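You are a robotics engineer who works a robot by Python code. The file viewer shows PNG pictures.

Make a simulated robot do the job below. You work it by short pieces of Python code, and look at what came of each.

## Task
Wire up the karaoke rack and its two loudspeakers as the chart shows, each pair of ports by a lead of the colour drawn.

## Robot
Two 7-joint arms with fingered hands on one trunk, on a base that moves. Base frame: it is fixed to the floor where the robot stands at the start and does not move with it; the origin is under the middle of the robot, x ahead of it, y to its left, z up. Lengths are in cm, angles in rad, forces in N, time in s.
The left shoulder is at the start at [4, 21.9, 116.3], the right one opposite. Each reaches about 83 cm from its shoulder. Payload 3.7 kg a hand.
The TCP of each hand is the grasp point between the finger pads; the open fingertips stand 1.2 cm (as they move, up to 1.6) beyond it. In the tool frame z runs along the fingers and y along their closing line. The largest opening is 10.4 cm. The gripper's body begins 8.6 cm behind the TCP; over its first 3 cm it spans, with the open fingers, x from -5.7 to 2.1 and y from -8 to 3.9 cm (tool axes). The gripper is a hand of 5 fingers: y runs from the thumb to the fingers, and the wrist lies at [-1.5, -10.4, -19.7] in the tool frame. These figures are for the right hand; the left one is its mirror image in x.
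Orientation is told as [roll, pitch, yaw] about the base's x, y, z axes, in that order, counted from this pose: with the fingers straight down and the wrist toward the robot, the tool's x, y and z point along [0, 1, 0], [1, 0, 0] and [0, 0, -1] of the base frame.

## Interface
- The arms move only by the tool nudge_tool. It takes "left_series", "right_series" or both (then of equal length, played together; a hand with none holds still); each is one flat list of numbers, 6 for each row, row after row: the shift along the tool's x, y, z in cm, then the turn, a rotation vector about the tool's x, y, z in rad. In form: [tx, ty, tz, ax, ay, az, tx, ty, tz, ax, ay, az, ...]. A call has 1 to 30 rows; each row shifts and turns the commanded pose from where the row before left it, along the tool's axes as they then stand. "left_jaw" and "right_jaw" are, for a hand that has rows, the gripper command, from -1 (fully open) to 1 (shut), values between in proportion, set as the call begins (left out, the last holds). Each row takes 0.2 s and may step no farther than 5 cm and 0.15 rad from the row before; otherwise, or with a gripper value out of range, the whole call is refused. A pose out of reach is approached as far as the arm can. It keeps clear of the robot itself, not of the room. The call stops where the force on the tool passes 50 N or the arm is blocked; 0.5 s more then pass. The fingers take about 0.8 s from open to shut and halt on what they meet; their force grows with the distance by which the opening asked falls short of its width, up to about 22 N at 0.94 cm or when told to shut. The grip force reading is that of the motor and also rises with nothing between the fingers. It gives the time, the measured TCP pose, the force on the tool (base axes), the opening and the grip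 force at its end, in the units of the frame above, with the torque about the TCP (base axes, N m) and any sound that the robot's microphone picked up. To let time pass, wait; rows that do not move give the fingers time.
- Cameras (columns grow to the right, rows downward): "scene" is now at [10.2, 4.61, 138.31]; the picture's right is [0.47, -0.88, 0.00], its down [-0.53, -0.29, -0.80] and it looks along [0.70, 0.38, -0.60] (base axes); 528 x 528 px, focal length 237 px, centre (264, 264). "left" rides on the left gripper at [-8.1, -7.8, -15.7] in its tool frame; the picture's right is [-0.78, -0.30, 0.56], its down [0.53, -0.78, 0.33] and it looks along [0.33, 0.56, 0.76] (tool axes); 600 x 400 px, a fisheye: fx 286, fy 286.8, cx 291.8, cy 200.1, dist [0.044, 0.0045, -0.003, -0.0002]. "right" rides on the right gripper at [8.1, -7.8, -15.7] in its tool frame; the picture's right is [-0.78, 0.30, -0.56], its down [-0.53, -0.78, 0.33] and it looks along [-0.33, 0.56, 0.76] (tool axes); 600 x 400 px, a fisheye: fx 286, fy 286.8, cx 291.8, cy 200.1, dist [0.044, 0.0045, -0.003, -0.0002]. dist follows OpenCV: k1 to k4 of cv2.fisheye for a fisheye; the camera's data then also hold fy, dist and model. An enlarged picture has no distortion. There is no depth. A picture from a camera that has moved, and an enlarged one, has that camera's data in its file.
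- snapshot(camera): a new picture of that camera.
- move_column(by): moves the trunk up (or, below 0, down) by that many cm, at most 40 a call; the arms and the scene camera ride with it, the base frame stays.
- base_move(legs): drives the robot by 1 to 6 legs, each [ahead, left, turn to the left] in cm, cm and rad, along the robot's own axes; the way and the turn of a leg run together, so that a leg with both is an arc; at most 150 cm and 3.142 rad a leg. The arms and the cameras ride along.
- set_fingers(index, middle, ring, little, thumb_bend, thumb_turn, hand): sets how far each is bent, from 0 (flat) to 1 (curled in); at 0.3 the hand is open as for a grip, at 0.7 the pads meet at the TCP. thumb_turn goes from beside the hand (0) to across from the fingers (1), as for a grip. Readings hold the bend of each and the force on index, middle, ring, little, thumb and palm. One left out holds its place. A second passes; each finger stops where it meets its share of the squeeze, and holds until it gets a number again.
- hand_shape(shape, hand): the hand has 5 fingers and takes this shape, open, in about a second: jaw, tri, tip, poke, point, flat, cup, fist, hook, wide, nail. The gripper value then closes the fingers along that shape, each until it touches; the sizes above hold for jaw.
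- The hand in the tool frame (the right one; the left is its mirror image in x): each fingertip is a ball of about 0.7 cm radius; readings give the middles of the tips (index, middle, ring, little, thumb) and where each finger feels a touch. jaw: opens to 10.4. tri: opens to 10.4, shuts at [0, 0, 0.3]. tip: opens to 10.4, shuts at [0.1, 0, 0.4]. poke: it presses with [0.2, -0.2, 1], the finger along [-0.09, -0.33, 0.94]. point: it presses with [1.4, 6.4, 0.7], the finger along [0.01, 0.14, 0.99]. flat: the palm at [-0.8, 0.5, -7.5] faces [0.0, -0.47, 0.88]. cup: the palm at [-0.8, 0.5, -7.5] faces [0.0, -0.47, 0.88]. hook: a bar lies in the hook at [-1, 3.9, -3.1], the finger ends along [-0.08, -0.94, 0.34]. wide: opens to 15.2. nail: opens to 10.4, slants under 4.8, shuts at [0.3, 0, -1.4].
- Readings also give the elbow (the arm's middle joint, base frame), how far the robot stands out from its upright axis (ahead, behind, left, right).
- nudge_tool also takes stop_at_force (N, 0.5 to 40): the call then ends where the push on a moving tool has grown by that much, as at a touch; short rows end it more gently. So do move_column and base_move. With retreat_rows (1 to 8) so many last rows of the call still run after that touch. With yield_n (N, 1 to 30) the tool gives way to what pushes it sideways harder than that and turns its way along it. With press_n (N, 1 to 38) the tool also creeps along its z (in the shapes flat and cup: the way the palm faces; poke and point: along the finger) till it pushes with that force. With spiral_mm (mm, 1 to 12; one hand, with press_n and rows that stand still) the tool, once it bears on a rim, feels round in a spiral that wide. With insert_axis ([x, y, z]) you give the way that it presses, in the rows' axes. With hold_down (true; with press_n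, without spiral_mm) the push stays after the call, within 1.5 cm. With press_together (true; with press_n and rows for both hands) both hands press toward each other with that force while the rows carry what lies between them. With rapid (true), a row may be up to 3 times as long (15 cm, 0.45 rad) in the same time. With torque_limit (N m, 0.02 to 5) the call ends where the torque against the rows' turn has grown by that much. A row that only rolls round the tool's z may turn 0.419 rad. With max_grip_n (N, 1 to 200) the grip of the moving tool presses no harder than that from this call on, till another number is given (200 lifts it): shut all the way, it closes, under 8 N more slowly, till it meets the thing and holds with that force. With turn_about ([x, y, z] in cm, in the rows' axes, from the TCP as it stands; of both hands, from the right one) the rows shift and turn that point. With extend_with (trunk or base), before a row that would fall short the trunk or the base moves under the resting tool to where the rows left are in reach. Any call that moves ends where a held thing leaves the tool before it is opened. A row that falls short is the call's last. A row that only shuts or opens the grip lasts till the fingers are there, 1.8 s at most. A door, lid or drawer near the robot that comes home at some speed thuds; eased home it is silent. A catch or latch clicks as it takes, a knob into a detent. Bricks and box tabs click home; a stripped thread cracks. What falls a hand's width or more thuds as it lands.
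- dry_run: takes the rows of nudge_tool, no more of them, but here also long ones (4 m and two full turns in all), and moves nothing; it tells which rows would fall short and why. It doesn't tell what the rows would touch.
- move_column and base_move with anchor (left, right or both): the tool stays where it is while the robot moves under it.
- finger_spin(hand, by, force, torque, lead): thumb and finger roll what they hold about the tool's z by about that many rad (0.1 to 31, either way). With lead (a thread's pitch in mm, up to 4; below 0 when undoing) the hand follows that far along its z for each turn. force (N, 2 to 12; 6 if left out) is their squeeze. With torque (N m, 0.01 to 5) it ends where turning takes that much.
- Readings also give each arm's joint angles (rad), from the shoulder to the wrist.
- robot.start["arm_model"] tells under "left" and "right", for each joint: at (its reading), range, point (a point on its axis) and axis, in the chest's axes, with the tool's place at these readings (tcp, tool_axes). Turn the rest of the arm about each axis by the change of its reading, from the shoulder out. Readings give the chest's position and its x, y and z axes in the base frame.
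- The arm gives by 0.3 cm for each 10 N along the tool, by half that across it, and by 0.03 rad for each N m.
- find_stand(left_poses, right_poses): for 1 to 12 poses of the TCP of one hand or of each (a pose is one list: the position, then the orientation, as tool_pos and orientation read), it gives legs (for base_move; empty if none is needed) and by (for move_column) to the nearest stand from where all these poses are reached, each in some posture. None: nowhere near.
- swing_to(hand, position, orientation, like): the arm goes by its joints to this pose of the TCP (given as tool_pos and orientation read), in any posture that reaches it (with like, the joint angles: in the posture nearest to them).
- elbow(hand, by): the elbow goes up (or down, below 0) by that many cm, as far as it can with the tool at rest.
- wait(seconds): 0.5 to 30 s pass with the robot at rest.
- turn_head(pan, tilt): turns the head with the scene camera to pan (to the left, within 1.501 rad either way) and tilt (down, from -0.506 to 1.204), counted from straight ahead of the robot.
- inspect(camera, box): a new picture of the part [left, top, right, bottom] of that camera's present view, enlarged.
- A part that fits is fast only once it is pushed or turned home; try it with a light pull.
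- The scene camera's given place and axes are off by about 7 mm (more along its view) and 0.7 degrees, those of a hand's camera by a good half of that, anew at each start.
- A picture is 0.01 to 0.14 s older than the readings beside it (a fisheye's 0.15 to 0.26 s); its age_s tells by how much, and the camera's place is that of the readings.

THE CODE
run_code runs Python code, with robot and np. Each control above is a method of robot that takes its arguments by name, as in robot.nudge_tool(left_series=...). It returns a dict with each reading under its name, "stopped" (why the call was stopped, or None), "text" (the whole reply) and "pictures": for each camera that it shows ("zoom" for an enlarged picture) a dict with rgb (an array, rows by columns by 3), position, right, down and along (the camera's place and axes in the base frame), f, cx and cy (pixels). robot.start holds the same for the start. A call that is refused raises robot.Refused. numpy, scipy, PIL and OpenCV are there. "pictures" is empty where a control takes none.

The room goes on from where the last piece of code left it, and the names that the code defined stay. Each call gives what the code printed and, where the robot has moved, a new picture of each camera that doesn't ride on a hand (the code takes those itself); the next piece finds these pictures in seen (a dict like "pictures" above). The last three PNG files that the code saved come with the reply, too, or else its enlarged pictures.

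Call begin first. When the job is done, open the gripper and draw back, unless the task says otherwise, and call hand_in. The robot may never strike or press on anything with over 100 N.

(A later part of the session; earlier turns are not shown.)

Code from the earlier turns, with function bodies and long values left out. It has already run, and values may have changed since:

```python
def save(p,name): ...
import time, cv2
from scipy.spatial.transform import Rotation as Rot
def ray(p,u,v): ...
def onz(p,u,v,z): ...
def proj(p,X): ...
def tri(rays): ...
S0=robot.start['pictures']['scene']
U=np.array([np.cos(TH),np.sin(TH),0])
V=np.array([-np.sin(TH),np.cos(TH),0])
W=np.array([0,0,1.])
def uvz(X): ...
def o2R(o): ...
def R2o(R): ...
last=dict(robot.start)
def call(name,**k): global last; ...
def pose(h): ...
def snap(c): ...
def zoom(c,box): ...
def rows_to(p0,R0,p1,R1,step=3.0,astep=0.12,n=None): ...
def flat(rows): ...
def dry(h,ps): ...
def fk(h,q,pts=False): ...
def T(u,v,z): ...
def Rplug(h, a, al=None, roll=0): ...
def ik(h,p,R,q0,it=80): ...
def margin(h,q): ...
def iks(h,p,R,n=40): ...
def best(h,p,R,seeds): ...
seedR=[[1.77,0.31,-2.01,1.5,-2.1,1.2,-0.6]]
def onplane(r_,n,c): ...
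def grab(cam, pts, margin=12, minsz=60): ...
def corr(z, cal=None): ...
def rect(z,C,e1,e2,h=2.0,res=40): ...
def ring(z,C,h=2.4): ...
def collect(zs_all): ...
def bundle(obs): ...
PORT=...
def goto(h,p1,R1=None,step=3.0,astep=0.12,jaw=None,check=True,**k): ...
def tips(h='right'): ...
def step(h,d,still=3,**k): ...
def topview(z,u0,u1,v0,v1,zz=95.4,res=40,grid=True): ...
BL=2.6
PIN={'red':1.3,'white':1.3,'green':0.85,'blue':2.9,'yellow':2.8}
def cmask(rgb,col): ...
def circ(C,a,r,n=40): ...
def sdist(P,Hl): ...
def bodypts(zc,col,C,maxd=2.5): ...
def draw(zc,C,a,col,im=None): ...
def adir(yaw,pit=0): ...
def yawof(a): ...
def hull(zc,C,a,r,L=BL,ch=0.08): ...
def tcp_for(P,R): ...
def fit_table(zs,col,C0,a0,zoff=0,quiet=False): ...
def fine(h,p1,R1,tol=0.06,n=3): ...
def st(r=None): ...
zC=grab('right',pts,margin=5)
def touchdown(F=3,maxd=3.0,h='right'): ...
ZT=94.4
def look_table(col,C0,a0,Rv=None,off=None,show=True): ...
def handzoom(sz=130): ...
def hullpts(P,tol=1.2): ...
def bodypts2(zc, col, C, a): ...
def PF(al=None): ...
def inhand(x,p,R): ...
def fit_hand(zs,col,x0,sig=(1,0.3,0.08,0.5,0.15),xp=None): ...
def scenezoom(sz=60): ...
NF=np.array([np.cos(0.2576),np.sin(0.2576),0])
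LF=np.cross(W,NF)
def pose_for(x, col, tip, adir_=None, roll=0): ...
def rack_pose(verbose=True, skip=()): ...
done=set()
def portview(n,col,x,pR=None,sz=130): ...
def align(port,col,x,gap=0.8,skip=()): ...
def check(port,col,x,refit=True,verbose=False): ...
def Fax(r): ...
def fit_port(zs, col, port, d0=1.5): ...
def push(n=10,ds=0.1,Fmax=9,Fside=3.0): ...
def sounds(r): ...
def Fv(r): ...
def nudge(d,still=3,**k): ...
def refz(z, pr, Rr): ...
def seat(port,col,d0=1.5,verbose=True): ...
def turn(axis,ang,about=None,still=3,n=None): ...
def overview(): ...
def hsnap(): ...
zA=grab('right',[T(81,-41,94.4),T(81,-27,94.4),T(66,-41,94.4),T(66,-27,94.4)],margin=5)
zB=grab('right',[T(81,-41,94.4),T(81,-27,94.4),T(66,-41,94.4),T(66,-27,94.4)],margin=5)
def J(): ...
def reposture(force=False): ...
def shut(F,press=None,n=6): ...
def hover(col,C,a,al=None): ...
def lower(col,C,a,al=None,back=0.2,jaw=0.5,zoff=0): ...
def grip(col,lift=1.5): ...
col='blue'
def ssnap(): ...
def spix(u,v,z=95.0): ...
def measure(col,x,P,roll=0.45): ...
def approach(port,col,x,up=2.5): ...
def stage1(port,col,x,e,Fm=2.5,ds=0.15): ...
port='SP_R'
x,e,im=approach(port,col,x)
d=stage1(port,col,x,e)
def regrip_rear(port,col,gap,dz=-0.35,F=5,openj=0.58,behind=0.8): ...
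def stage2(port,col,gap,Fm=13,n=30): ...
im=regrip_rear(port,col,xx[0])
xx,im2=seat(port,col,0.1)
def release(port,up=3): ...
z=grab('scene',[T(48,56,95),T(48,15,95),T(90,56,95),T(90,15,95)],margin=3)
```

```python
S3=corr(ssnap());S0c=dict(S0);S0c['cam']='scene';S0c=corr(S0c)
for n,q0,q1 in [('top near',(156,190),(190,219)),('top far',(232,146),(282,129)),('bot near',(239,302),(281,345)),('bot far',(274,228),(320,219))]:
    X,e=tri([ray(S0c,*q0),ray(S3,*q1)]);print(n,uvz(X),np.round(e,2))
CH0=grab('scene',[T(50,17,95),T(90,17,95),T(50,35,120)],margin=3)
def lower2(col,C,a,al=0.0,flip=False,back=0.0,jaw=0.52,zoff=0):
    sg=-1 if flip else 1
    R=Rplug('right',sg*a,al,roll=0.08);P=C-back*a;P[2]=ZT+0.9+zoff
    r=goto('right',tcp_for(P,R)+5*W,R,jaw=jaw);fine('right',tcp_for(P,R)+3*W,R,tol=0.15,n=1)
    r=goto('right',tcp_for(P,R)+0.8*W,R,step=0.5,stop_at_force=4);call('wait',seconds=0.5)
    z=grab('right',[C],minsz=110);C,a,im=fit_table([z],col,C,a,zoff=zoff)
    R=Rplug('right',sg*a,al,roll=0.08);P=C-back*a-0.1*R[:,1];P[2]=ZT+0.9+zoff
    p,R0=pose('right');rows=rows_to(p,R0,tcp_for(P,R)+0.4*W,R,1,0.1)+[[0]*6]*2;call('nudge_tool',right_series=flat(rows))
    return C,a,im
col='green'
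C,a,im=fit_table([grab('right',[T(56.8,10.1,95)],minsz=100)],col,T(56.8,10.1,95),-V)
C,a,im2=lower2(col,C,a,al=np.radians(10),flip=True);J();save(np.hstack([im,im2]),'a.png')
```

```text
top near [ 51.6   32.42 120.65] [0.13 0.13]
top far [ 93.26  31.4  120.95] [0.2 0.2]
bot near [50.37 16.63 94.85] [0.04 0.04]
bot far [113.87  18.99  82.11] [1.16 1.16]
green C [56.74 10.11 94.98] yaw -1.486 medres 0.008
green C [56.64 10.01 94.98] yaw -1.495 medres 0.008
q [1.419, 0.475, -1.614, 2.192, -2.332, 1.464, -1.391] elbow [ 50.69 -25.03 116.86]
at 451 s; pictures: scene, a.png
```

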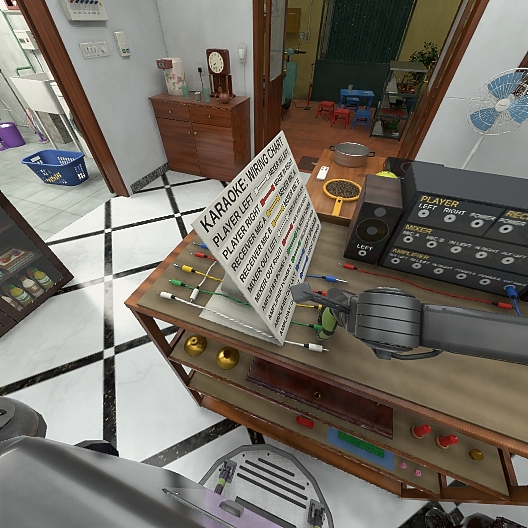

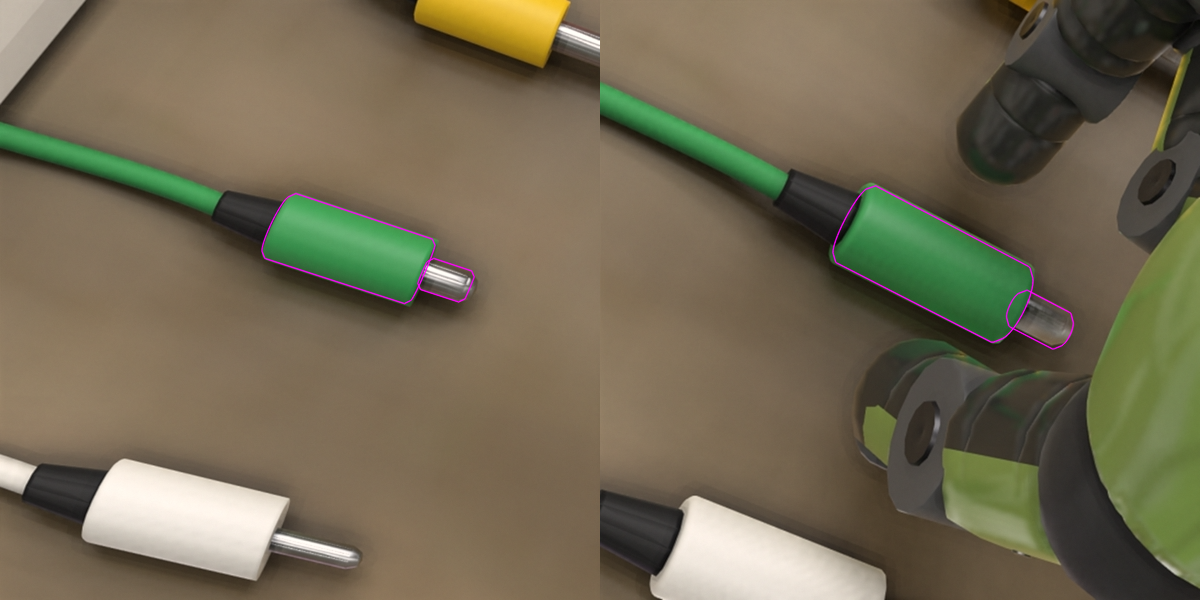

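```python
def grip2(lift=0.8):
    r=call('nudge_tool',right_series=[0]*30,press_n=3.5,insert_axis=list(pose('right')[1].T@(-W)));print('down',tips()[[0,4],2],r['right_finger forces'])
    r=shut(6,4);r=goto('right',pose('right')[0]+lift*W,step=0.4);r=call('wait',seconds=0.5);st(r)
grip2()
ims=[]
for i in range(4):
    p,R=pose('right');r=goto('right',p-5*V,R,step=0.5,stop_at_force=2.5,check=False);r=call('wait',seconds=0.5);st(r)
    ims.append(grab('scene',[T(48,54,95),T(48,12,95),T(72,54,95),T(66,12,95)],margin=3)['rgb'])
    if Fv(r)[1]>1.5 or r['right_finger forces'][0]<1: break
while len(ims)<4: ims.append(ims[-1]*0)
save(np.vstack([np.hstack(ims[:2]),np.hstack(ims[2:])]),'a.png');J()
```

```text
down [95.28 95.61] [5.2, 0.0, 0.1, 0.1, 0.1, 0.0]
tcp [56.63  9.92 96.41] F [ 0.09  0.68 -0.3 ] w 0.59 ff 4.6 4.6 tips [0.1, 0.78, 0.47] [-0.05, -1.31, 0.26] []
STOPPED nudge_tool stopped in row 6 (right hand): the held thing left the tool; the commanded pose is now the measured one
tcp [56.46  7.69 96.43] F [-0.02 -0.21 -0.03] w 0.02 ff 0.1 0.0 tips [0.25, 0.29, 0.35] [0.0, -0.72, 0.25] []
q [1.424, 0.555, -1.611, 2.241, -2.323, 1.445, -1.417] elbow [ 49.29 -27.19 116.95]
at 459 s; pictures: scene, a.png
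```

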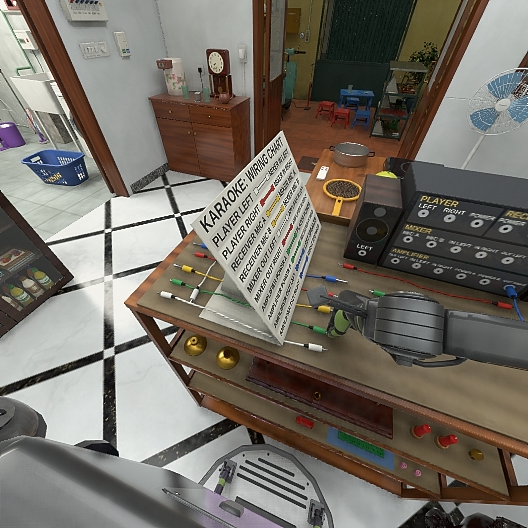

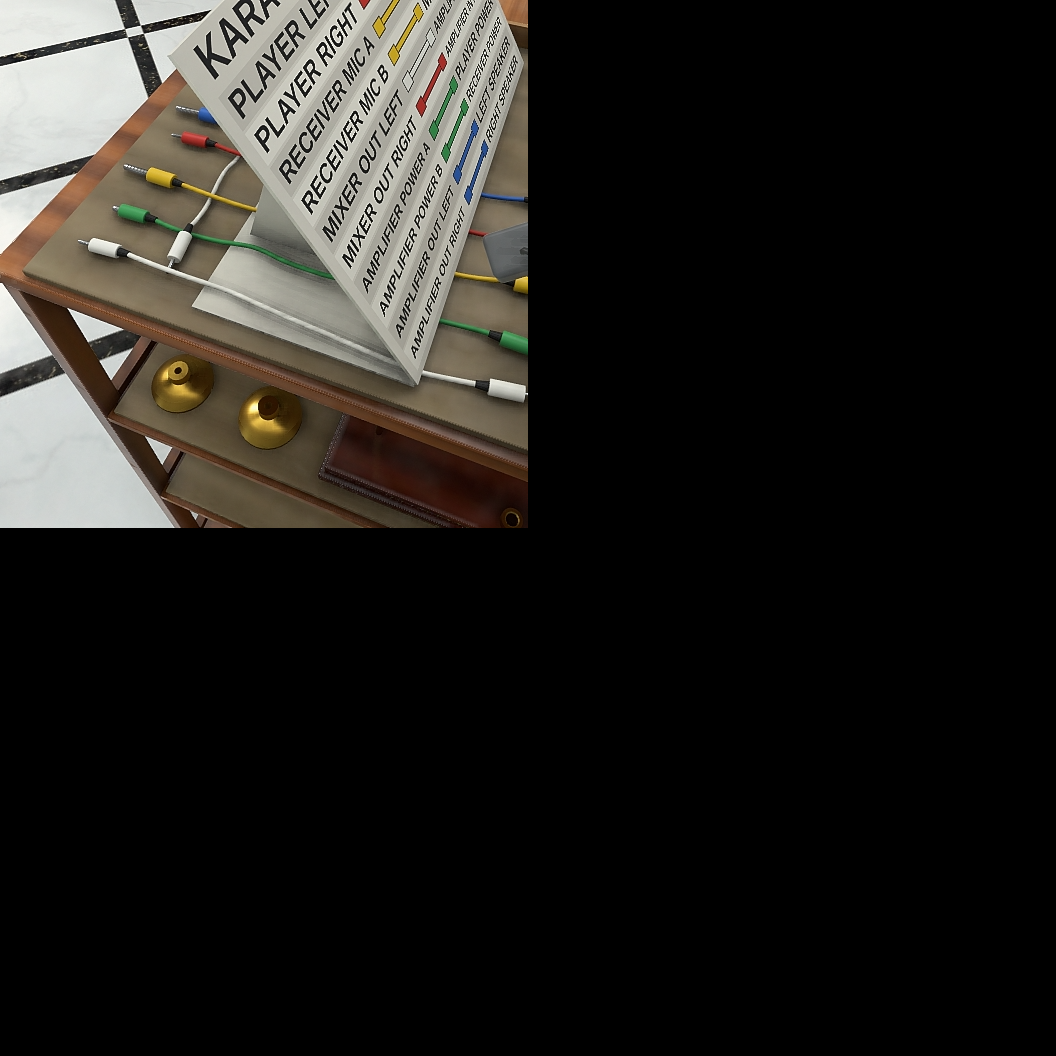

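```python
call('nudge_tool',right_series=[0]*12,right_jaw=0.5)
r=goto('right',T(56,5,103));
r=goto('right',T(50,6,101),Rplug('right',V+0.3*U,np.radians(62)));call('wait',seconds=0.5);J()
zA=grab('right',[T(50,17,94.5),T(58,17,94.5),T(54,13,94.5)],margin=5);print(uvz(zA['position']))
call('turn_head',pan=0.6,tilt=0.9)
zB=grab('scene',[T(49,15,94.5),T(57,17,94.5),T(50,22,94.5)],margin=5)
zC=grab('scene',[T(49,36,94.5),T(64,40,94.5),T(62,25,94.5)],margin=5)
save(np.hstack([zA['rgb'],cv2.resize(zB['rgb'],(600,600)),cv2.resize(zC['rgb'],(600,600))]),'a.png')
```

```text
SHORT by 4.19 0.627 [1.361, 0.822, -1.461, 2.513, -2.419, 1.347, -1.185]
Traceback (most recent call last):
  File "code60", line 4, in <module>
    r=goto('right',T(50,6,101),Rplug('right',V+0.3*U,np.radians(62)));call('wait',seconds=0.5);J()
  File "code17", line 14, in goto
    print('SHORT by',round(e,2),round(a,3),r[h+'_joint angles']);raise RuntimeError('short')
                                                                 ^^^^^^^^^^^^^^^^^^^^^^^^^^^
RuntimeError: short
at 464 s; pictures: scene
```

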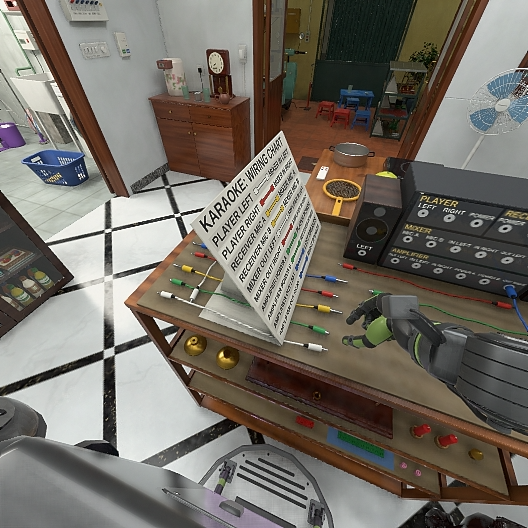

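```python
r=goto('right',T(60,4,102),Rplug('right',V,np.radians(45)),check=False);call('wait',seconds=0.5);J();print(uvz(pose('right')[0]))
zA=grab('right',[T(50,17,94.5),T(58,17,94.5),T(54,13,94.5)],margin=5);print(uvz(zA['position']))
call('turn_head',pan=0.6,tilt=0.9)
zB=grab('scene',[T(49,15,94.5),T(57,17,94.5),T(50,22,94.5)],margin=5)
zC=grab('scene',[T(49,36,94.5),T(64,40,94.5),T(62,25,94.5)],margin=5)
save(np.hstack([zA['rgb'],cv2.resize(zB['rgb'],(600,600)),cv2.resize(zC['rgb'],(600,600))]),'a.png')
print(uvz(pose('left')[0]),last['left_joint angles'])
z=dict(snap('left'));save(z,'b.png')
```

```text
q [1.211, 1.019, -1.417, 2.293, -2.419, 0.77, -1.346] elbow [ 38.99 -38.28 114.88]
[ 60.21   4.19 101.83]
[ 52.35  -1.35 118.94]
[ 34.04  34.15 141.38] [0.588, 2.368, 0.689, 1.84, -0.625, 1.765, -2.45]
at 467 s; pictures: scene, a.png, b.png
```

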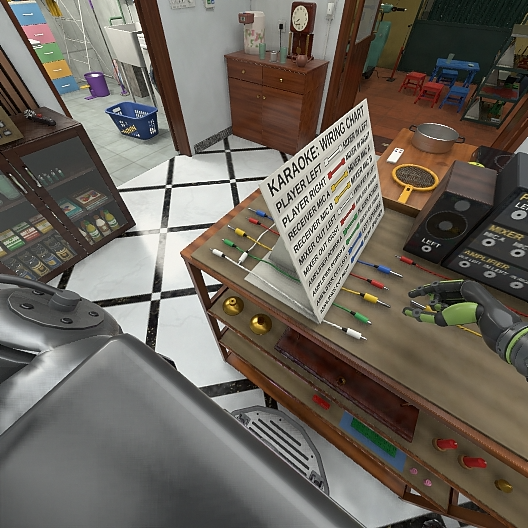

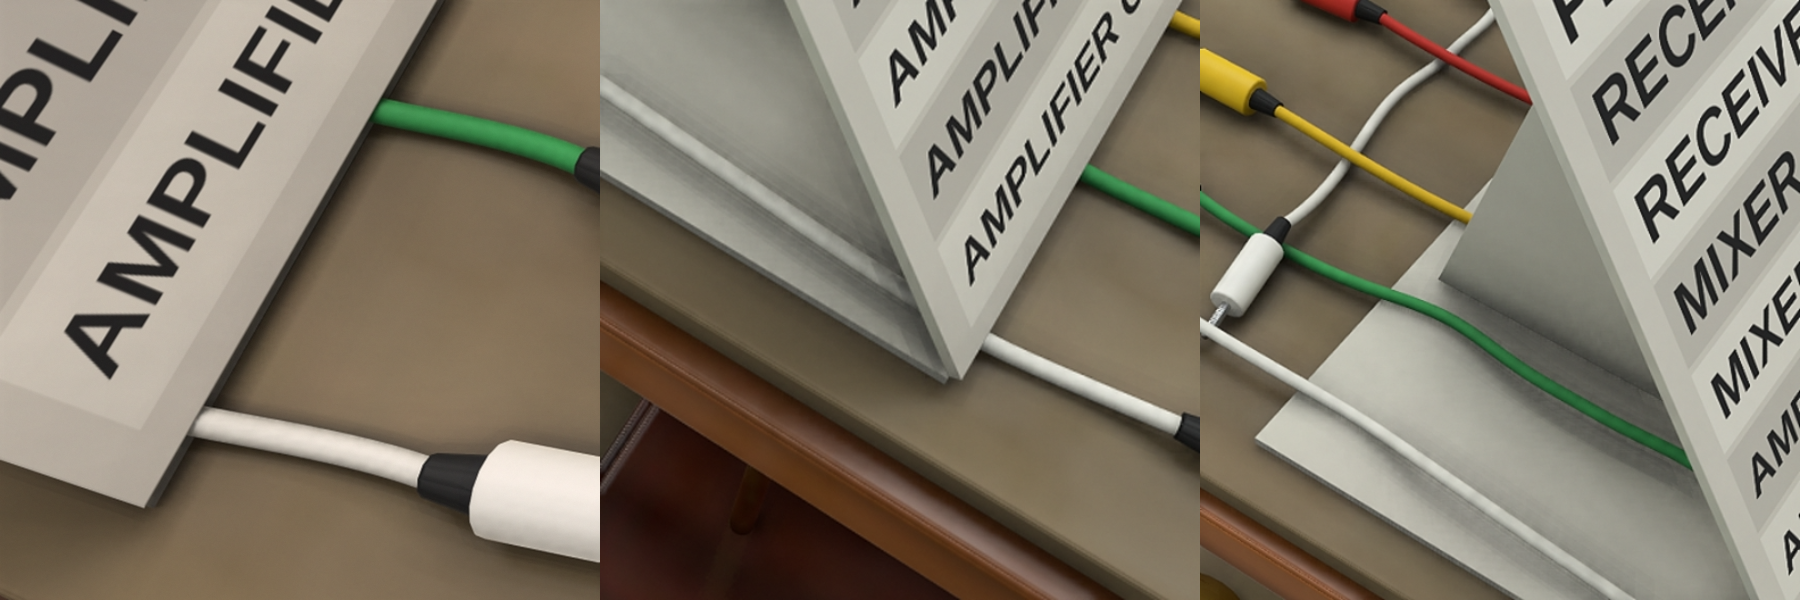

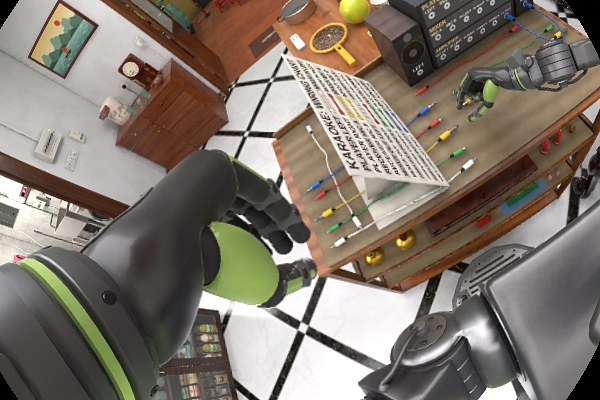

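```python
r=goto('right',T(60,3,103),Rplug('right',V,np.radians(15)));call('wait',seconds=0.5)
C,a,im=fit_table([grab('right',[T(56.8,10.1,95)],minsz=100)],col,T(56.8,10.1,95),-V)
C,a,im2=lower2(col,C,a,al=np.radians(5),flip=True,back=2.0,jaw=0.58);J()
r=call('nudge_tool',right_series=[0]*30,press_n=3.5,insert_axis=list(pose('right')[1].T@(-W)));print('down',tips()[[0,4]],r['right_finger forces'])
r=shut(6,4);st(r);r=nudge([0,0,0.3])
def chartpic(): return grab('scene',[T(48,52,95),T(48,10,95),T(72,52,95),T(62,10,95)],margin=3)
c0=chartpic();z0=handzoom(150)
for i in range(8):
    r=nudge([0,-0.2,0])
    if Fv(r)[1]>4 or r['stopped']: break
c1=chartpic();z1=handzoom(150)
save(np.vstack([np.hstack([z0['rgb'],z1['rgb']]),np.hstack([cv2.resize(c0['rgb'],(600,600)),cv2.resize(c1['rgb'],(600,600))])]),'a.png')
```

```text
green C [56.3  10.1  94.98] yaw -1.621 medres 0.009
green C [56.91  9.81 94.98] yaw -1.086 medres 0.092
q [1.524, 0.468, -1.695, 2.15, -2.22, 1.22, -1.787] elbow [ 50.76 -24.78 119.35]
down [[57.25 12.38 95.24]
 [54.1  10.71 95.58]] [4.0, 0.1, 0.1, 0.0, 0.0, 0.0]
tcp [55.8  11.6  95.72] F [1.17 1.28 3.2 ] w 0.23 ff 7.6 5.8 tips [0.18, 0.84, 0.42] [-0.04, -1.06, 0.26] []
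tcp [55.67 11.51 95.86] F [0.8  1.99 1.31] w 0.2 ff 4.2 3.1 [0.14, 0.77, 0.38] [0.11, -0.83, 0.35] []
tcp [55.83 11.35 95.91] F [0.84 1.75 0.69] w 0.0 ff 4.0 3.1 [0.26, 0.64, 0.42] [0.11, -0.83, 0.35] []
tcp [55.68 11.18 95.84] F [0.62 2.72 2.1 ] w 0.07 ff 4.1 3.4 [0.26, 0.45, 0.41] [0.23, -0.74, 0.22] []
tcp [55.7  10.99 96.05] F [0.25 2.64 2.68] w 0.06 ff 4.2 3.7 [0.14, 0.45, 0.43] [0.23, -0.74, 0.22] []
tcp [55.71 10.84 95.98] F [0.16 3.17 4.13] w 0.06 ff 5.1 4.3 [0.14, 0.45, 0.43] [0.23, -0.74, 0.22] []
tcp [55.76 10.65 95.94] F [0.2  2.42 2.5 ] w 0.05 ff 3.9 3.7 [0.14, 0.45, 0.43] [0.23, -0.74, 0.22] []
tcp [55.77 10.52 95.9 ] F [0.26 3.46 4.09] w 0.05 ff 4.9 4.1 [0.14, 0.45, 0.43] [0.23, -0.74, 0.22] []
tcp [55.71 10.27 95.91] F [0.29 2.88 4.22] w 0.05 ff 4.6 4.1 [0.14, 0.45, 0.43] [0.23, -0.74, 0.22] []
tcp [55.68 10.06 95.9 ] F [0.5  3.39 4.38] w 0.05 ff 5.0 4.5 [0.14, 0.45, 0.43] [0.23, -0.74, 0.22] []
at 487 s; pictures: scene, a.png
```

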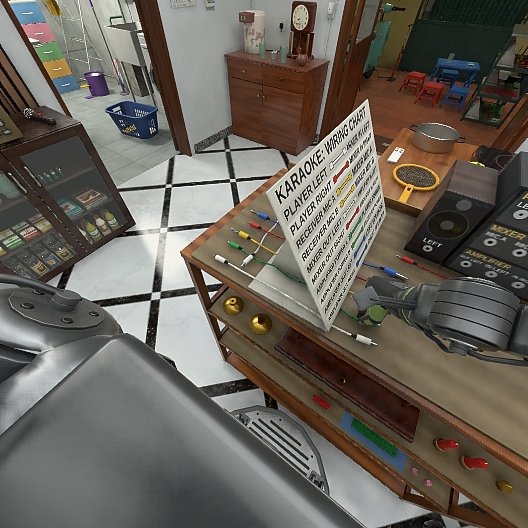

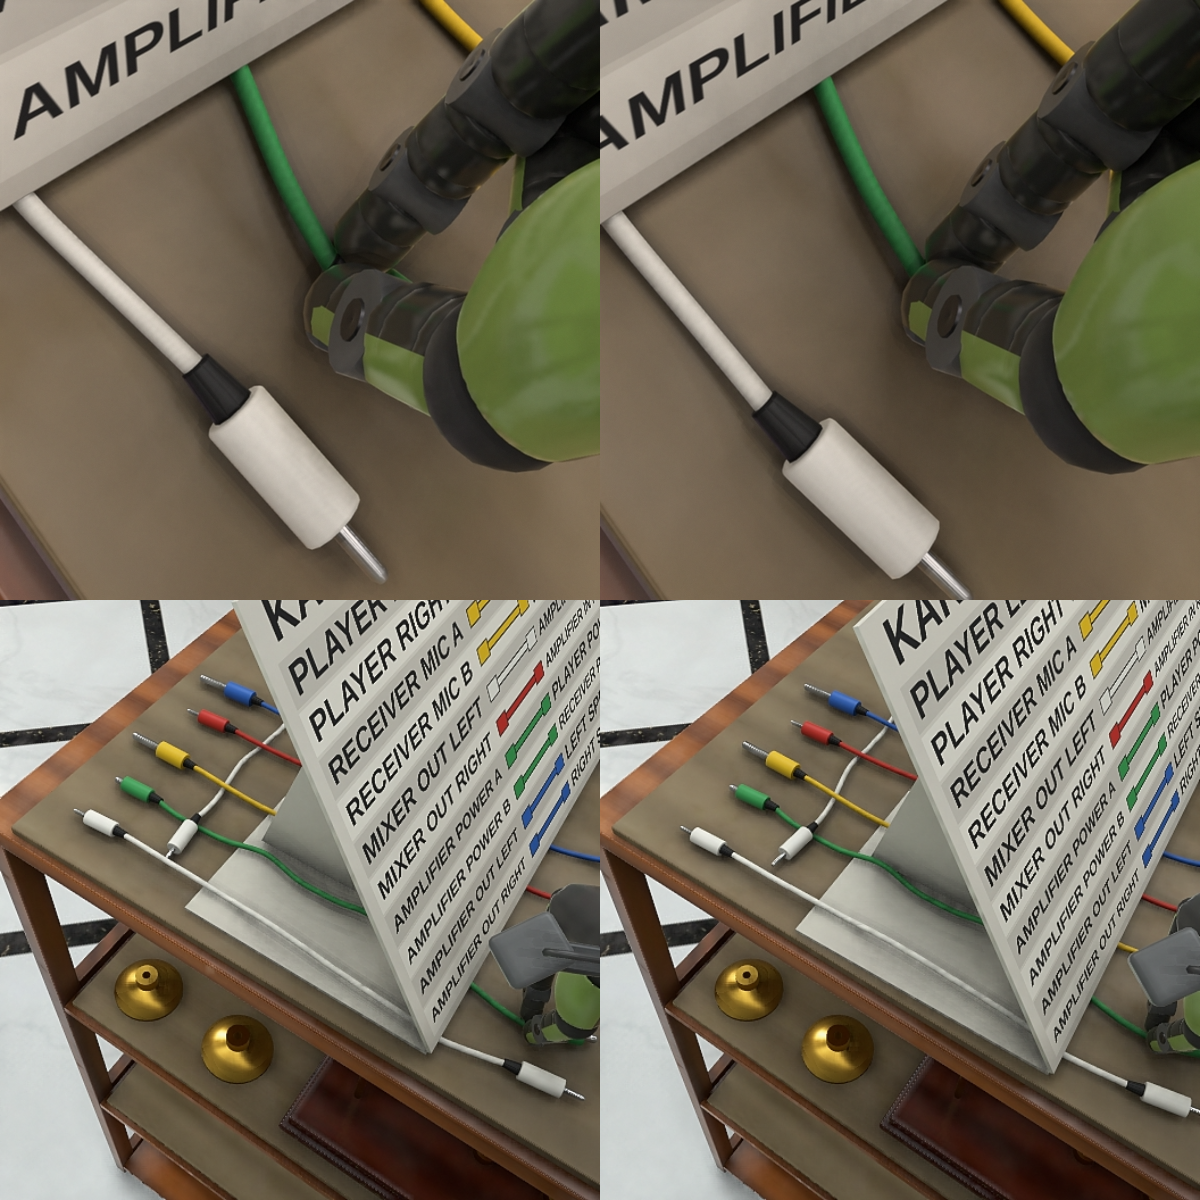

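```python
r=nudge([0,0.15,0.1])
call('nudge_tool',right_series=[0]*18,right_jaw=0.5)
r=nudge([0,0,4],still=0)
r=goto('right',T(62,-10,110),Rplug('right',V+0.5*U,np.radians(25)));J()
call('wait',seconds=0.5)
S4=corr(ssnap());save(S4,'a.png')
print(last['left_joint angles'],last['left_shape'])
for nm,p,R in [('a',T(50,50,112),Rplug('left',U-0.3*V,np.radians(40))),('b',T(52,52,108),Rplug('left',-V,np.radians(50))),('c',T(60,50,112),Rplug('left',-V,np.radians(33)))]:
    qs=iks('left',p,R,16)
    print(nm,[(np.round(q,2).tolist(),round(margin('left',q),2),uvz(fk('left',q,True)[2][3]).round(0).tolist()) for q in qs[:3]])
```

```text
tcp [55.65 10.09 95.91] F [0.27 1.84 2.7 ] w 0.05 ff 3.7 3.5 [0.19, 0.28, 0.33] [0.23, -0.74, 0.22] []
tcp [ 55.75   9.95 100.  ] F [-0.11  1.17  0.7 ] w 2.49 ff 0.0 0.1 [0.06, 1.96, 0.38] [-0.02, -2.1, 0.25] []
q [1.667, 1.143, -1.417, 2.349, -2.077, 1.408, -1.297] elbow [ 36.29 -40.53 122.91]
[0.585, 2.372, 0.691, 1.831, -0.625, 1.768, -2.454] jaw
a []
b [([0.47, 2.05, -0.99, 1.77, 0.07, 0.88, 2.43], np.float64(0.52), [17.0, 60.0, 133.0]), ([0.31, 2.1, -0.94, 1.77, 0.23, 0.89, 2.3], np.float64(0.46), [18.0, 60.0, 135.0]), ([0.06, 2.21, -0.88, 1.77, 0.5, 0.96, 2.08], np.float64(0.36), [22.0, 58.0, 139.0])]
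c [([2.4, 0.15, 2.11, 1.76, -1.7, -1.44, -1.47], np.float64(0.46), [44.0, 38.0, 143.0]), ([0.29, 1.1, 0.41, 1.76, 1.59, -1.58, 0.37], np.float64(0.43), [27.0, 60.0, 109.0]), ([0.47, 0.9, 0.46, 1.76, -1.74, 1.83, -2.79], np.float64(0.18), [32.0, 57.0, 105.0])]
at 497 s; pictures: scene, a.png
```

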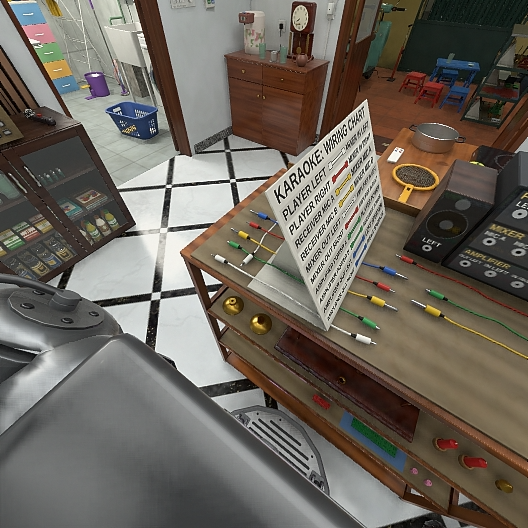

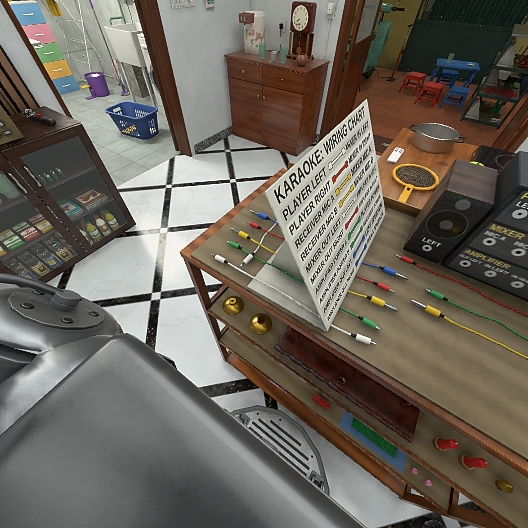

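```python
call('hand_shape',shape='tip',hand='left');call('nudge_tool',left_series=[0]*12,left_jaw=0.5)
def JL(): print('qL',last['left_joint angles'],'elbow',uvz(np.array(last['left_elbow'])),'tcp',uvz(pose('left')[0]))
r=goto('left',T(42,56,138),check=False);JL()
p=T(52,60,125);R=Rplug('left',-V,np.radians(50))
qs=iks('left',p,R,24);print([(np.round(q,2).tolist(),round(margin('left',q),2),uvz(fk('left',q,True)[2][3]).round(0).tolist()) for q in qs[:6]])
```

```text
qL [0.552, 1.979, 0.457, 1.555, -1.143, 1.901, -2.969] elbow [ 16.22  60.32 133.66] tcp [ 42.28  56.11 138.19]
[([1.4, 1.71, -0.88, 1.29, 2.39, -1.57, 0.12], np.float64(0.44), [19.0, 63.0, 123.0]), ([-0.8, 1.47, 1.49, 1.29, 2.24, -1.66, 0.21], np.float64(0.34), [21.0, 63.0, 120.0]), ([2.72, 0.53, 1.98, 1.29, 1.08, 1.79, 2.1], np.float64(0.22), [33.0, 49.0, 145.0]), ([0.43, 2.08, -0.6, 1.29, -0.08, 1.37, 2.82], np.float64(0.18), [17.0, 60.0, 135.0]), ([0.43, 1.32, 0.59, 1.29, -1.2, 1.88, -2.81], np.float64(0.13), [26.0, 63.0, 116.0]), ([-1.06, 1.47, 1.7, 1.29, 2.27, -1.64, 0.19], np.float64(0.09), [20.0, 63.0, 121.0])]
at 503 s; pictures: scene
```

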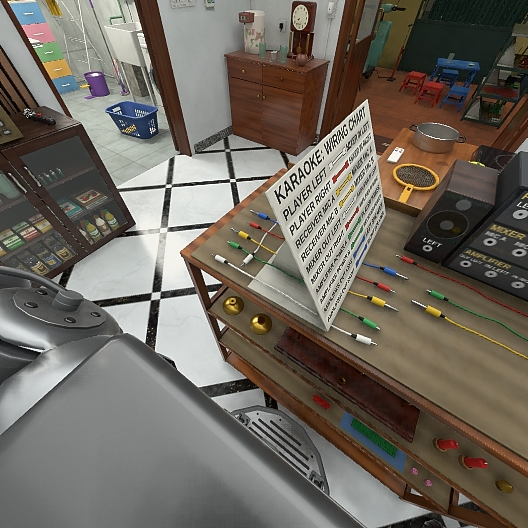

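```python
p=T(52,54,122);R=Rplug('left',-V+0.4*U,np.radians(45))
q=best('left',p,R,seedR+[[1.4,1.7,-0.9,1.3,-0.8,1.5,-2.9]]);print(q,margin('left',q))
p2=T(54,48,104);q2=best('left',p2,R,[q]);print(q2,margin('left',q2),uvz(fk('left',q2,True)[2][3]))
r=call('swing_to',hand='left',position=list(p),orientation=list(R2o(R)),like=list(q));JL()
print(dry('left',[(p2,R)])['text'][:300])
r=goto('left',p2,R,check=False);JL();call('wait',seconds=0.5)
s=snap('left');save(s,'a.png')
zA=grab('left',[T(50,36,94.5),T(75,36,94.5),T(50,16,94.5),T(60,36,102)],margin=5);save(zA,'b.png')
zB=grab('left',[T(58,36,94.5),T(74,36,94.5),T(66,39,94.5)],margin=5);save(zB,'c.png')
```

```text
[ 2.26  1.91 -1.53  1.91 -1.25  1.37 -2.39] 0.5986103251083053
[ 2.03  2.08 -1.99  2.18 -1.47  0.74 -2.46] 0.33106419544068455 [  9.59  60.11 114.07]
qL [1.517, 1.99, -1.045, 1.915, -1.005, 1.103, -2.52] elbow [ 10.5   61.24 122.26] tcp [ 51.94  53.98 121.93]
every row is in reach
left fingertips at the last pose, as now bent (base frame): [[41.5, 61.3, 103.8], [37.2, 63.3, 106.7], [35.9, 64.5, 106.2], [35.1, 65.4, 105.9], [38.3, 58.9, 103.8]]
qL [1.435, 2.007, -1.632, 2.175, -1.255, 0.454, -2.566] elbow [ 10.11  61.29 122.91] tcp [ 54.2   48.3  104.21]
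at 509 s; pictures: scene, a.png, b.png, c.png
```

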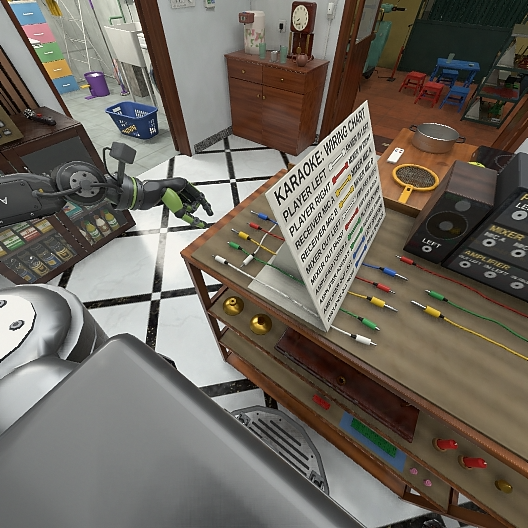

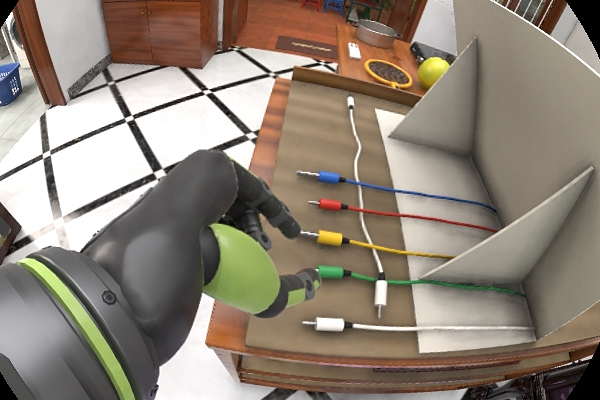

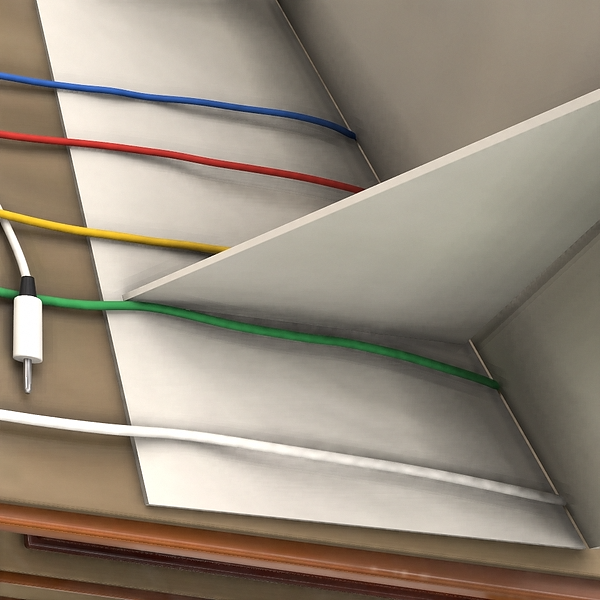

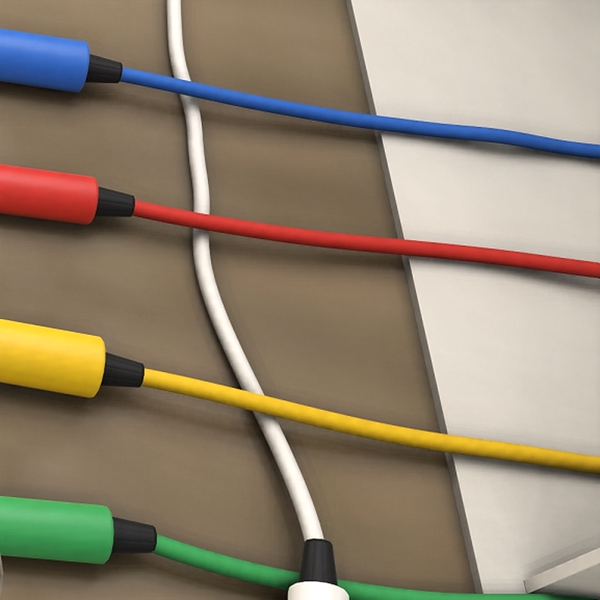

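```python
def lsnap():
    s=dict(snap('left'));s['cam']='left';s['tp'],s['tR']=pose('left');return s
r=goto('left',T(66,46,108),Rplug('left',-V,np.radians(35)));JL();call('wait',seconds=0.5)
z=grab('left',[T(48,50,94.5),T(94,50,94.5),T(48,15,94.5),T(94,15,94.5)],margin=0)
s=lsnap()
save(topview(s,46,96,10,56,94.8,res=18),'a.png');save(s,'b.png')
```

```text
qL [1.503, 1.48, -1.424, 1.712, -1.15, 0.883, -2.84] elbow [ 26.22  62.92 121.16] tcp [ 65.72  45.6  108.07]
at 511 s; pictures: scene, a.png, b.png
```

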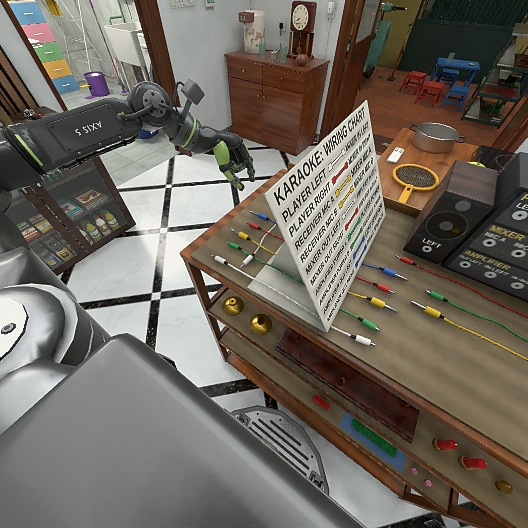

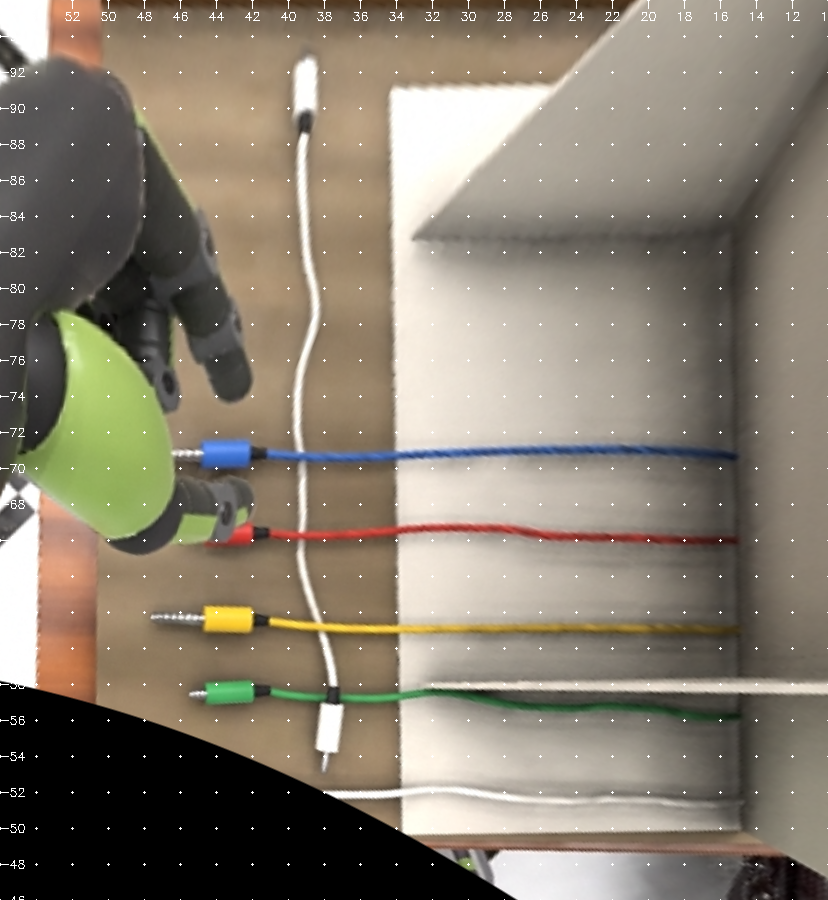

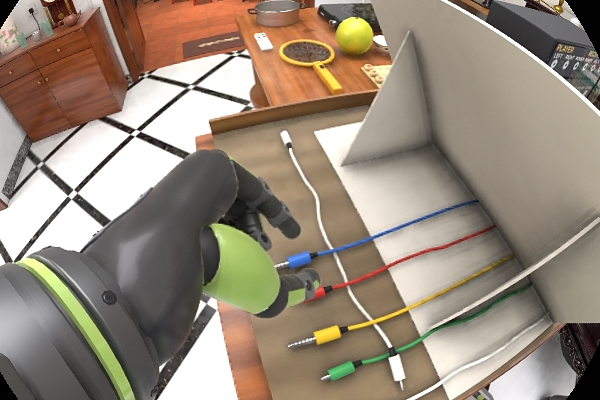

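```python
def Rpoke(yaw=0.0,tilt=0.33):
    y0=Rot.from_rotvec(W*yaw).apply(-V);z=-W*np.cos(tilt)+y0*np.sin(tilt);y=y0*np.cos(tilt)+W*np.sin(tilt)
    return np.stack([np.cross(y,z),y,z],1)
PK=np.array([-0.2,-0.2,1.0])
Rp=Rpoke(0.15)
for P in [T(74,42,106),T(75,27,99),T(75,27,94.7)]:
    q=best('left',P-Rp@PK,Rp,[last['left_joint angles']]+seedR);print(q,None if q is None else (margin('left',q),uvz(fk('left',q,True)[2][3])))
print(dry('left',[(T(74,42,106),Rp),(T(75,27,99),Rp)])['text'][:500])
```

```text
None None
[ 1.9   0.56 -2.55  1.1  -2.86 -1.01 -1.85] (np.float64(0.0), array([ 48.38,  47.37, 128.63]))
[ 1.79  0.55 -2.52  1.06 -2.86 -0.99 -1.91] (np.float64(0.0), array([ 49.13,  47.16, 125.76]))
left hand would fall short: row 1, 2 (row 1: joint 7 at its end (1 is at the shoulder); short by 7.7 cm and 1.239 rad; another posture of the arm reaches the last pose; with extend_with the robot looks for a place from which the rows are in reach)
left fingertips at the last pose, as now bent (base frame): [[66.3, 43.7, 99.0], [65.6, 47.4, 103.1], [66.8, 48.6, 103.7], [67.7, 49.4, 104.4], [64.7, 47.2, 97.8]]
at 511 s; pictures: scene
```

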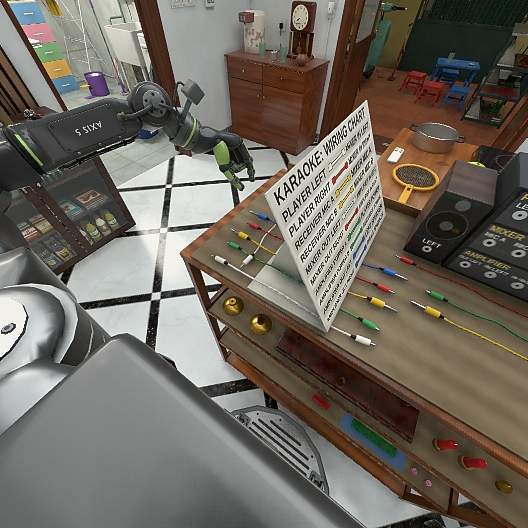

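```python
for yw in [0.15,0.5,0.8]:
    Rp=Rpoke(yw);P=T(75,27,94.7)
    qs=iks('left',P-Rp@PK,Rp,30)
    print(yw,[(np.round(q,2).tolist(),round(float(margin('left',q)),2),uvz(fk('left',q,True)[2][3]).round(0).tolist()) for q in qs[:4]])
    print('   cam',uvz(P-Rp@PK+Rp@np.array([-9,-8.8,-17])),'wrist',uvz(P-Rp@PK+Rp@np.array([1.5,-10.4,-19.7])))
```

```text
0.15 [([1.47, 0.72, -1.75, 1.06, -0.49, 1.03, 1.62], 0.82, [47.0, 51.0, 118.0]), ([1.02, 0.61, -0.79, 1.06, 1.88, -1.33, -1.25], 0.67, [45.0, 49.0, 108.0]), ([0.96, 0.55, -0.62, 1.06, -1.4, 1.41, 1.91], 0.59, [45.0, 47.0, 107.0]), ([0.94, 0.53, -0.55, 1.06, -1.45, 1.45, 1.92], 0.56, [45.0, 47.0, 106.0])]
   cam [ 64.21  39.5  108.94] wrist [ 74.24  43.43 110.98]
0.5 [([0.96, 0.8, -0.92, 1.41, 1.79, -0.91, -0.83], 1.07, [41.0, 53.0, 109.0]), ([1.32, 0.89, -1.52, 1.41, -0.92, 0.66, 2.15], 0.85, [43.0, 55.0, 116.0]), ([1.51, 0.88, -1.81, 1.41, -0.66, 0.57, 2.0], 0.76, [43.0, 55.0, 119.0]), ([1.23, 0.89, -1.38, 1.41, 2.11, -0.71, -0.94], 0.75, [42.0, 55.0, 114.0])]
   cam [ 60.58  35.04 108.94] wrist [ 68.65  42.17 110.98]
0.8 [([0.9, 0.88, -0.93, 1.64, 1.37, -0.72, -0.25], 0.87, [39.0, 55.0, 109.0]), ([0.63, 0.63, -0.43, 1.64, 1.16, -1.04, -0.38], 0.87, [39.0, 50.0, 101.0]), ([1.47, 0.96, -1.76, 1.64, 1.67, -0.33, -0.21], 0.8, [42.0, 56.0, 119.0]), ([1.49, 0.96, -1.79, 1.64, 1.69, -0.32, -0.21], 0.77, [42.0, 56.0, 119.0])]
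   cam [ 58.85  30.42 108.94] wrist [ 64.45  39.62 110.98]
at 511 s; pictures: none, as the robot has not moved
```

```python
r=goto('left',T(56,56,120),Rplug('left',-V+0.3*U,np.radians(35)),check=False);JL()
call('hand_shape',shape='poke',hand='left')
Rp=Rpoke(0.15);p=T(58,56,118)
q=best('left',p,Rp,[[1.47,0.72,-1.75,1.06,-0.49,1.03,1.62]]);print(q)
r=call('swing_to',hand='left',position=list(p),orientation=list(R2o(Rp)),like=list(q));JL()
print(dry('left',[(T(70,42,104),Rp),(T(75,27,99),Rp)])['text'][:200])
```

```text
qL [1.662, 1.789, -1.161, 1.775, -1.201, 1.244, -2.613] elbow [ 16.58  62.99 121.08] tcp [ 56.14  55.92 119.79]
[ 2.06  1.31 -1.79  1.01 -0.58  1.86  1.72]
qL [1.974, 1.319, -1.676, 1.03, -0.613, 1.861, 1.735] elbow [ 30.57  61.74 125.04] tcp [ 57.92  56.07 118.02]
every row is in reach
left fingertips at the last pose, as now bent (base frame): [[65.6, 45.1, 98.8], [65.8, 47.4, 103.4], [67.0, 48.6, 104.0], [68.0, 49.3, 104.6], [64.4, 46.5, 102.8]]
at 520 s; pictures: scene
```

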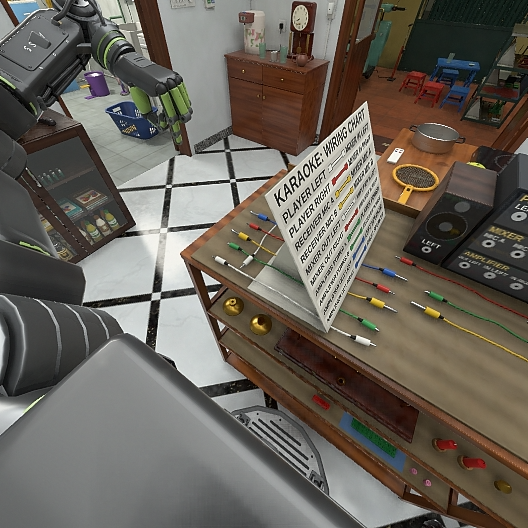

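```python
r=goto('left',T(72,42,103),Rp);JL()
r=goto('left',T(75.5,27.5,98),Rp,step=0.5,stop_at_force=3);JL();call('wait',seconds=0.5)
s=lsnap();save(s,'a.png');save(topview(s,46,96,10,56,94.8,res=18),'b.png')
```

```text
qL [1.574, 0.946, -1.702, 0.951, -0.511, 1.389, 1.567] elbow [ 41.59  55.98 121.14] tcp [ 72.06  41.9  102.85]
qL [1.51, 0.731, -1.737, 1.063, -0.508, 1.058, 1.66] elbow [ 46.59  51.45 119.51] tcp [75.63 27.58 98.25]
at 531 s; pictures: scene, a.png, b.png
```

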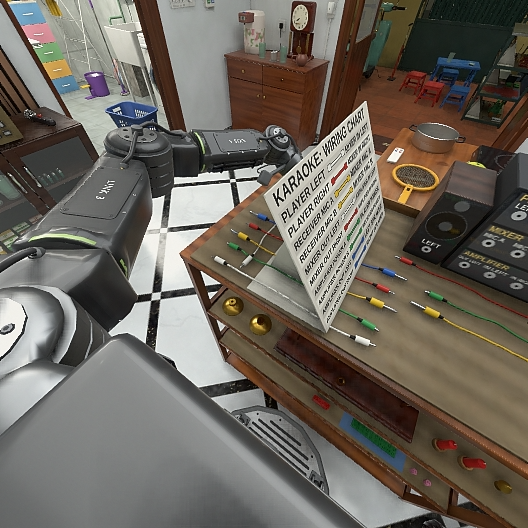

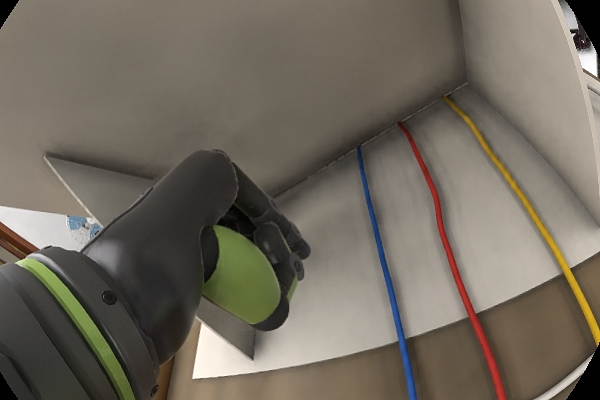

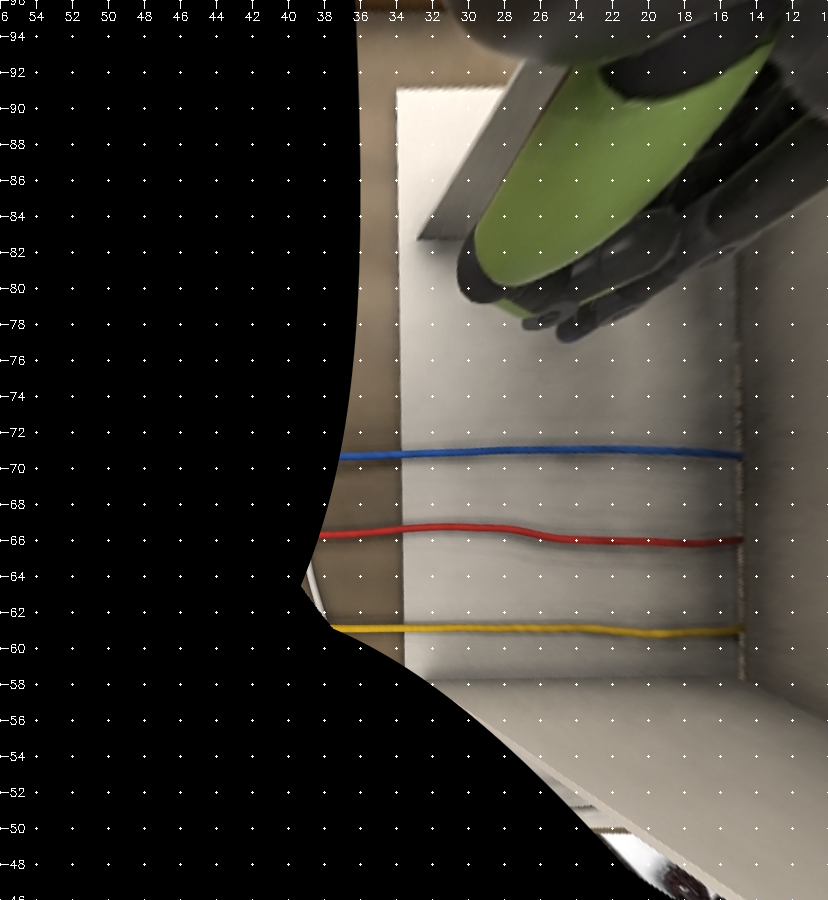

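```python
r=goto('left',pose('left')[0]-3.5*W,Rp,step=0.3,stop_at_force=3,check=False)
r=call('nudge_tool',left_series=[0]*60,press_n=15,hold_down=True);print(r['left_mean force'],r['left_finger forces'],uvz(pose('left')[0]),sounds(r))
z1=grab('left',[T(70.7,15,94.8),T(66,15,94.8)],margin=14);z2=grab('left',[T(61,15,94.8),T(58.5,15,94.8)],margin=14)
save(np.hstack([z1['rgb'],z2['rgb']]),'a.png')
r=goto('right',T(60,0,104),Rplug('right',V,np.radians(25)));call('wait',seconds=0.5);J()
z=grab('right',[T(49,19,95),T(49,2,95),T(74,19,95),T(74,2,95)],margin=3)
save(topview(z,47,76,0,20,94.9,res=30),'b.png');print(last['left_wrist_force'])
```

```text
STOPPED nudge_tool stopped in row 11 (left hand): the force on the tool changed by as much as was asked; the commanded pose now lies on the row's line, as far along as the tool got
[-3.01, 1.58, 13.8] [15.0, 0.0, 0.0, 0.0, 0.0, 0.0] [75.62 27.66 95.58] []
q [1.501, 0.981, -1.504, 2.33, -2.199, 1.121, -1.517] elbow [ 40.64 -37.44 120.42]
[-3.9, 2.0, 15.6]
at 539 s; pictures: scene, a.png, b.png
```

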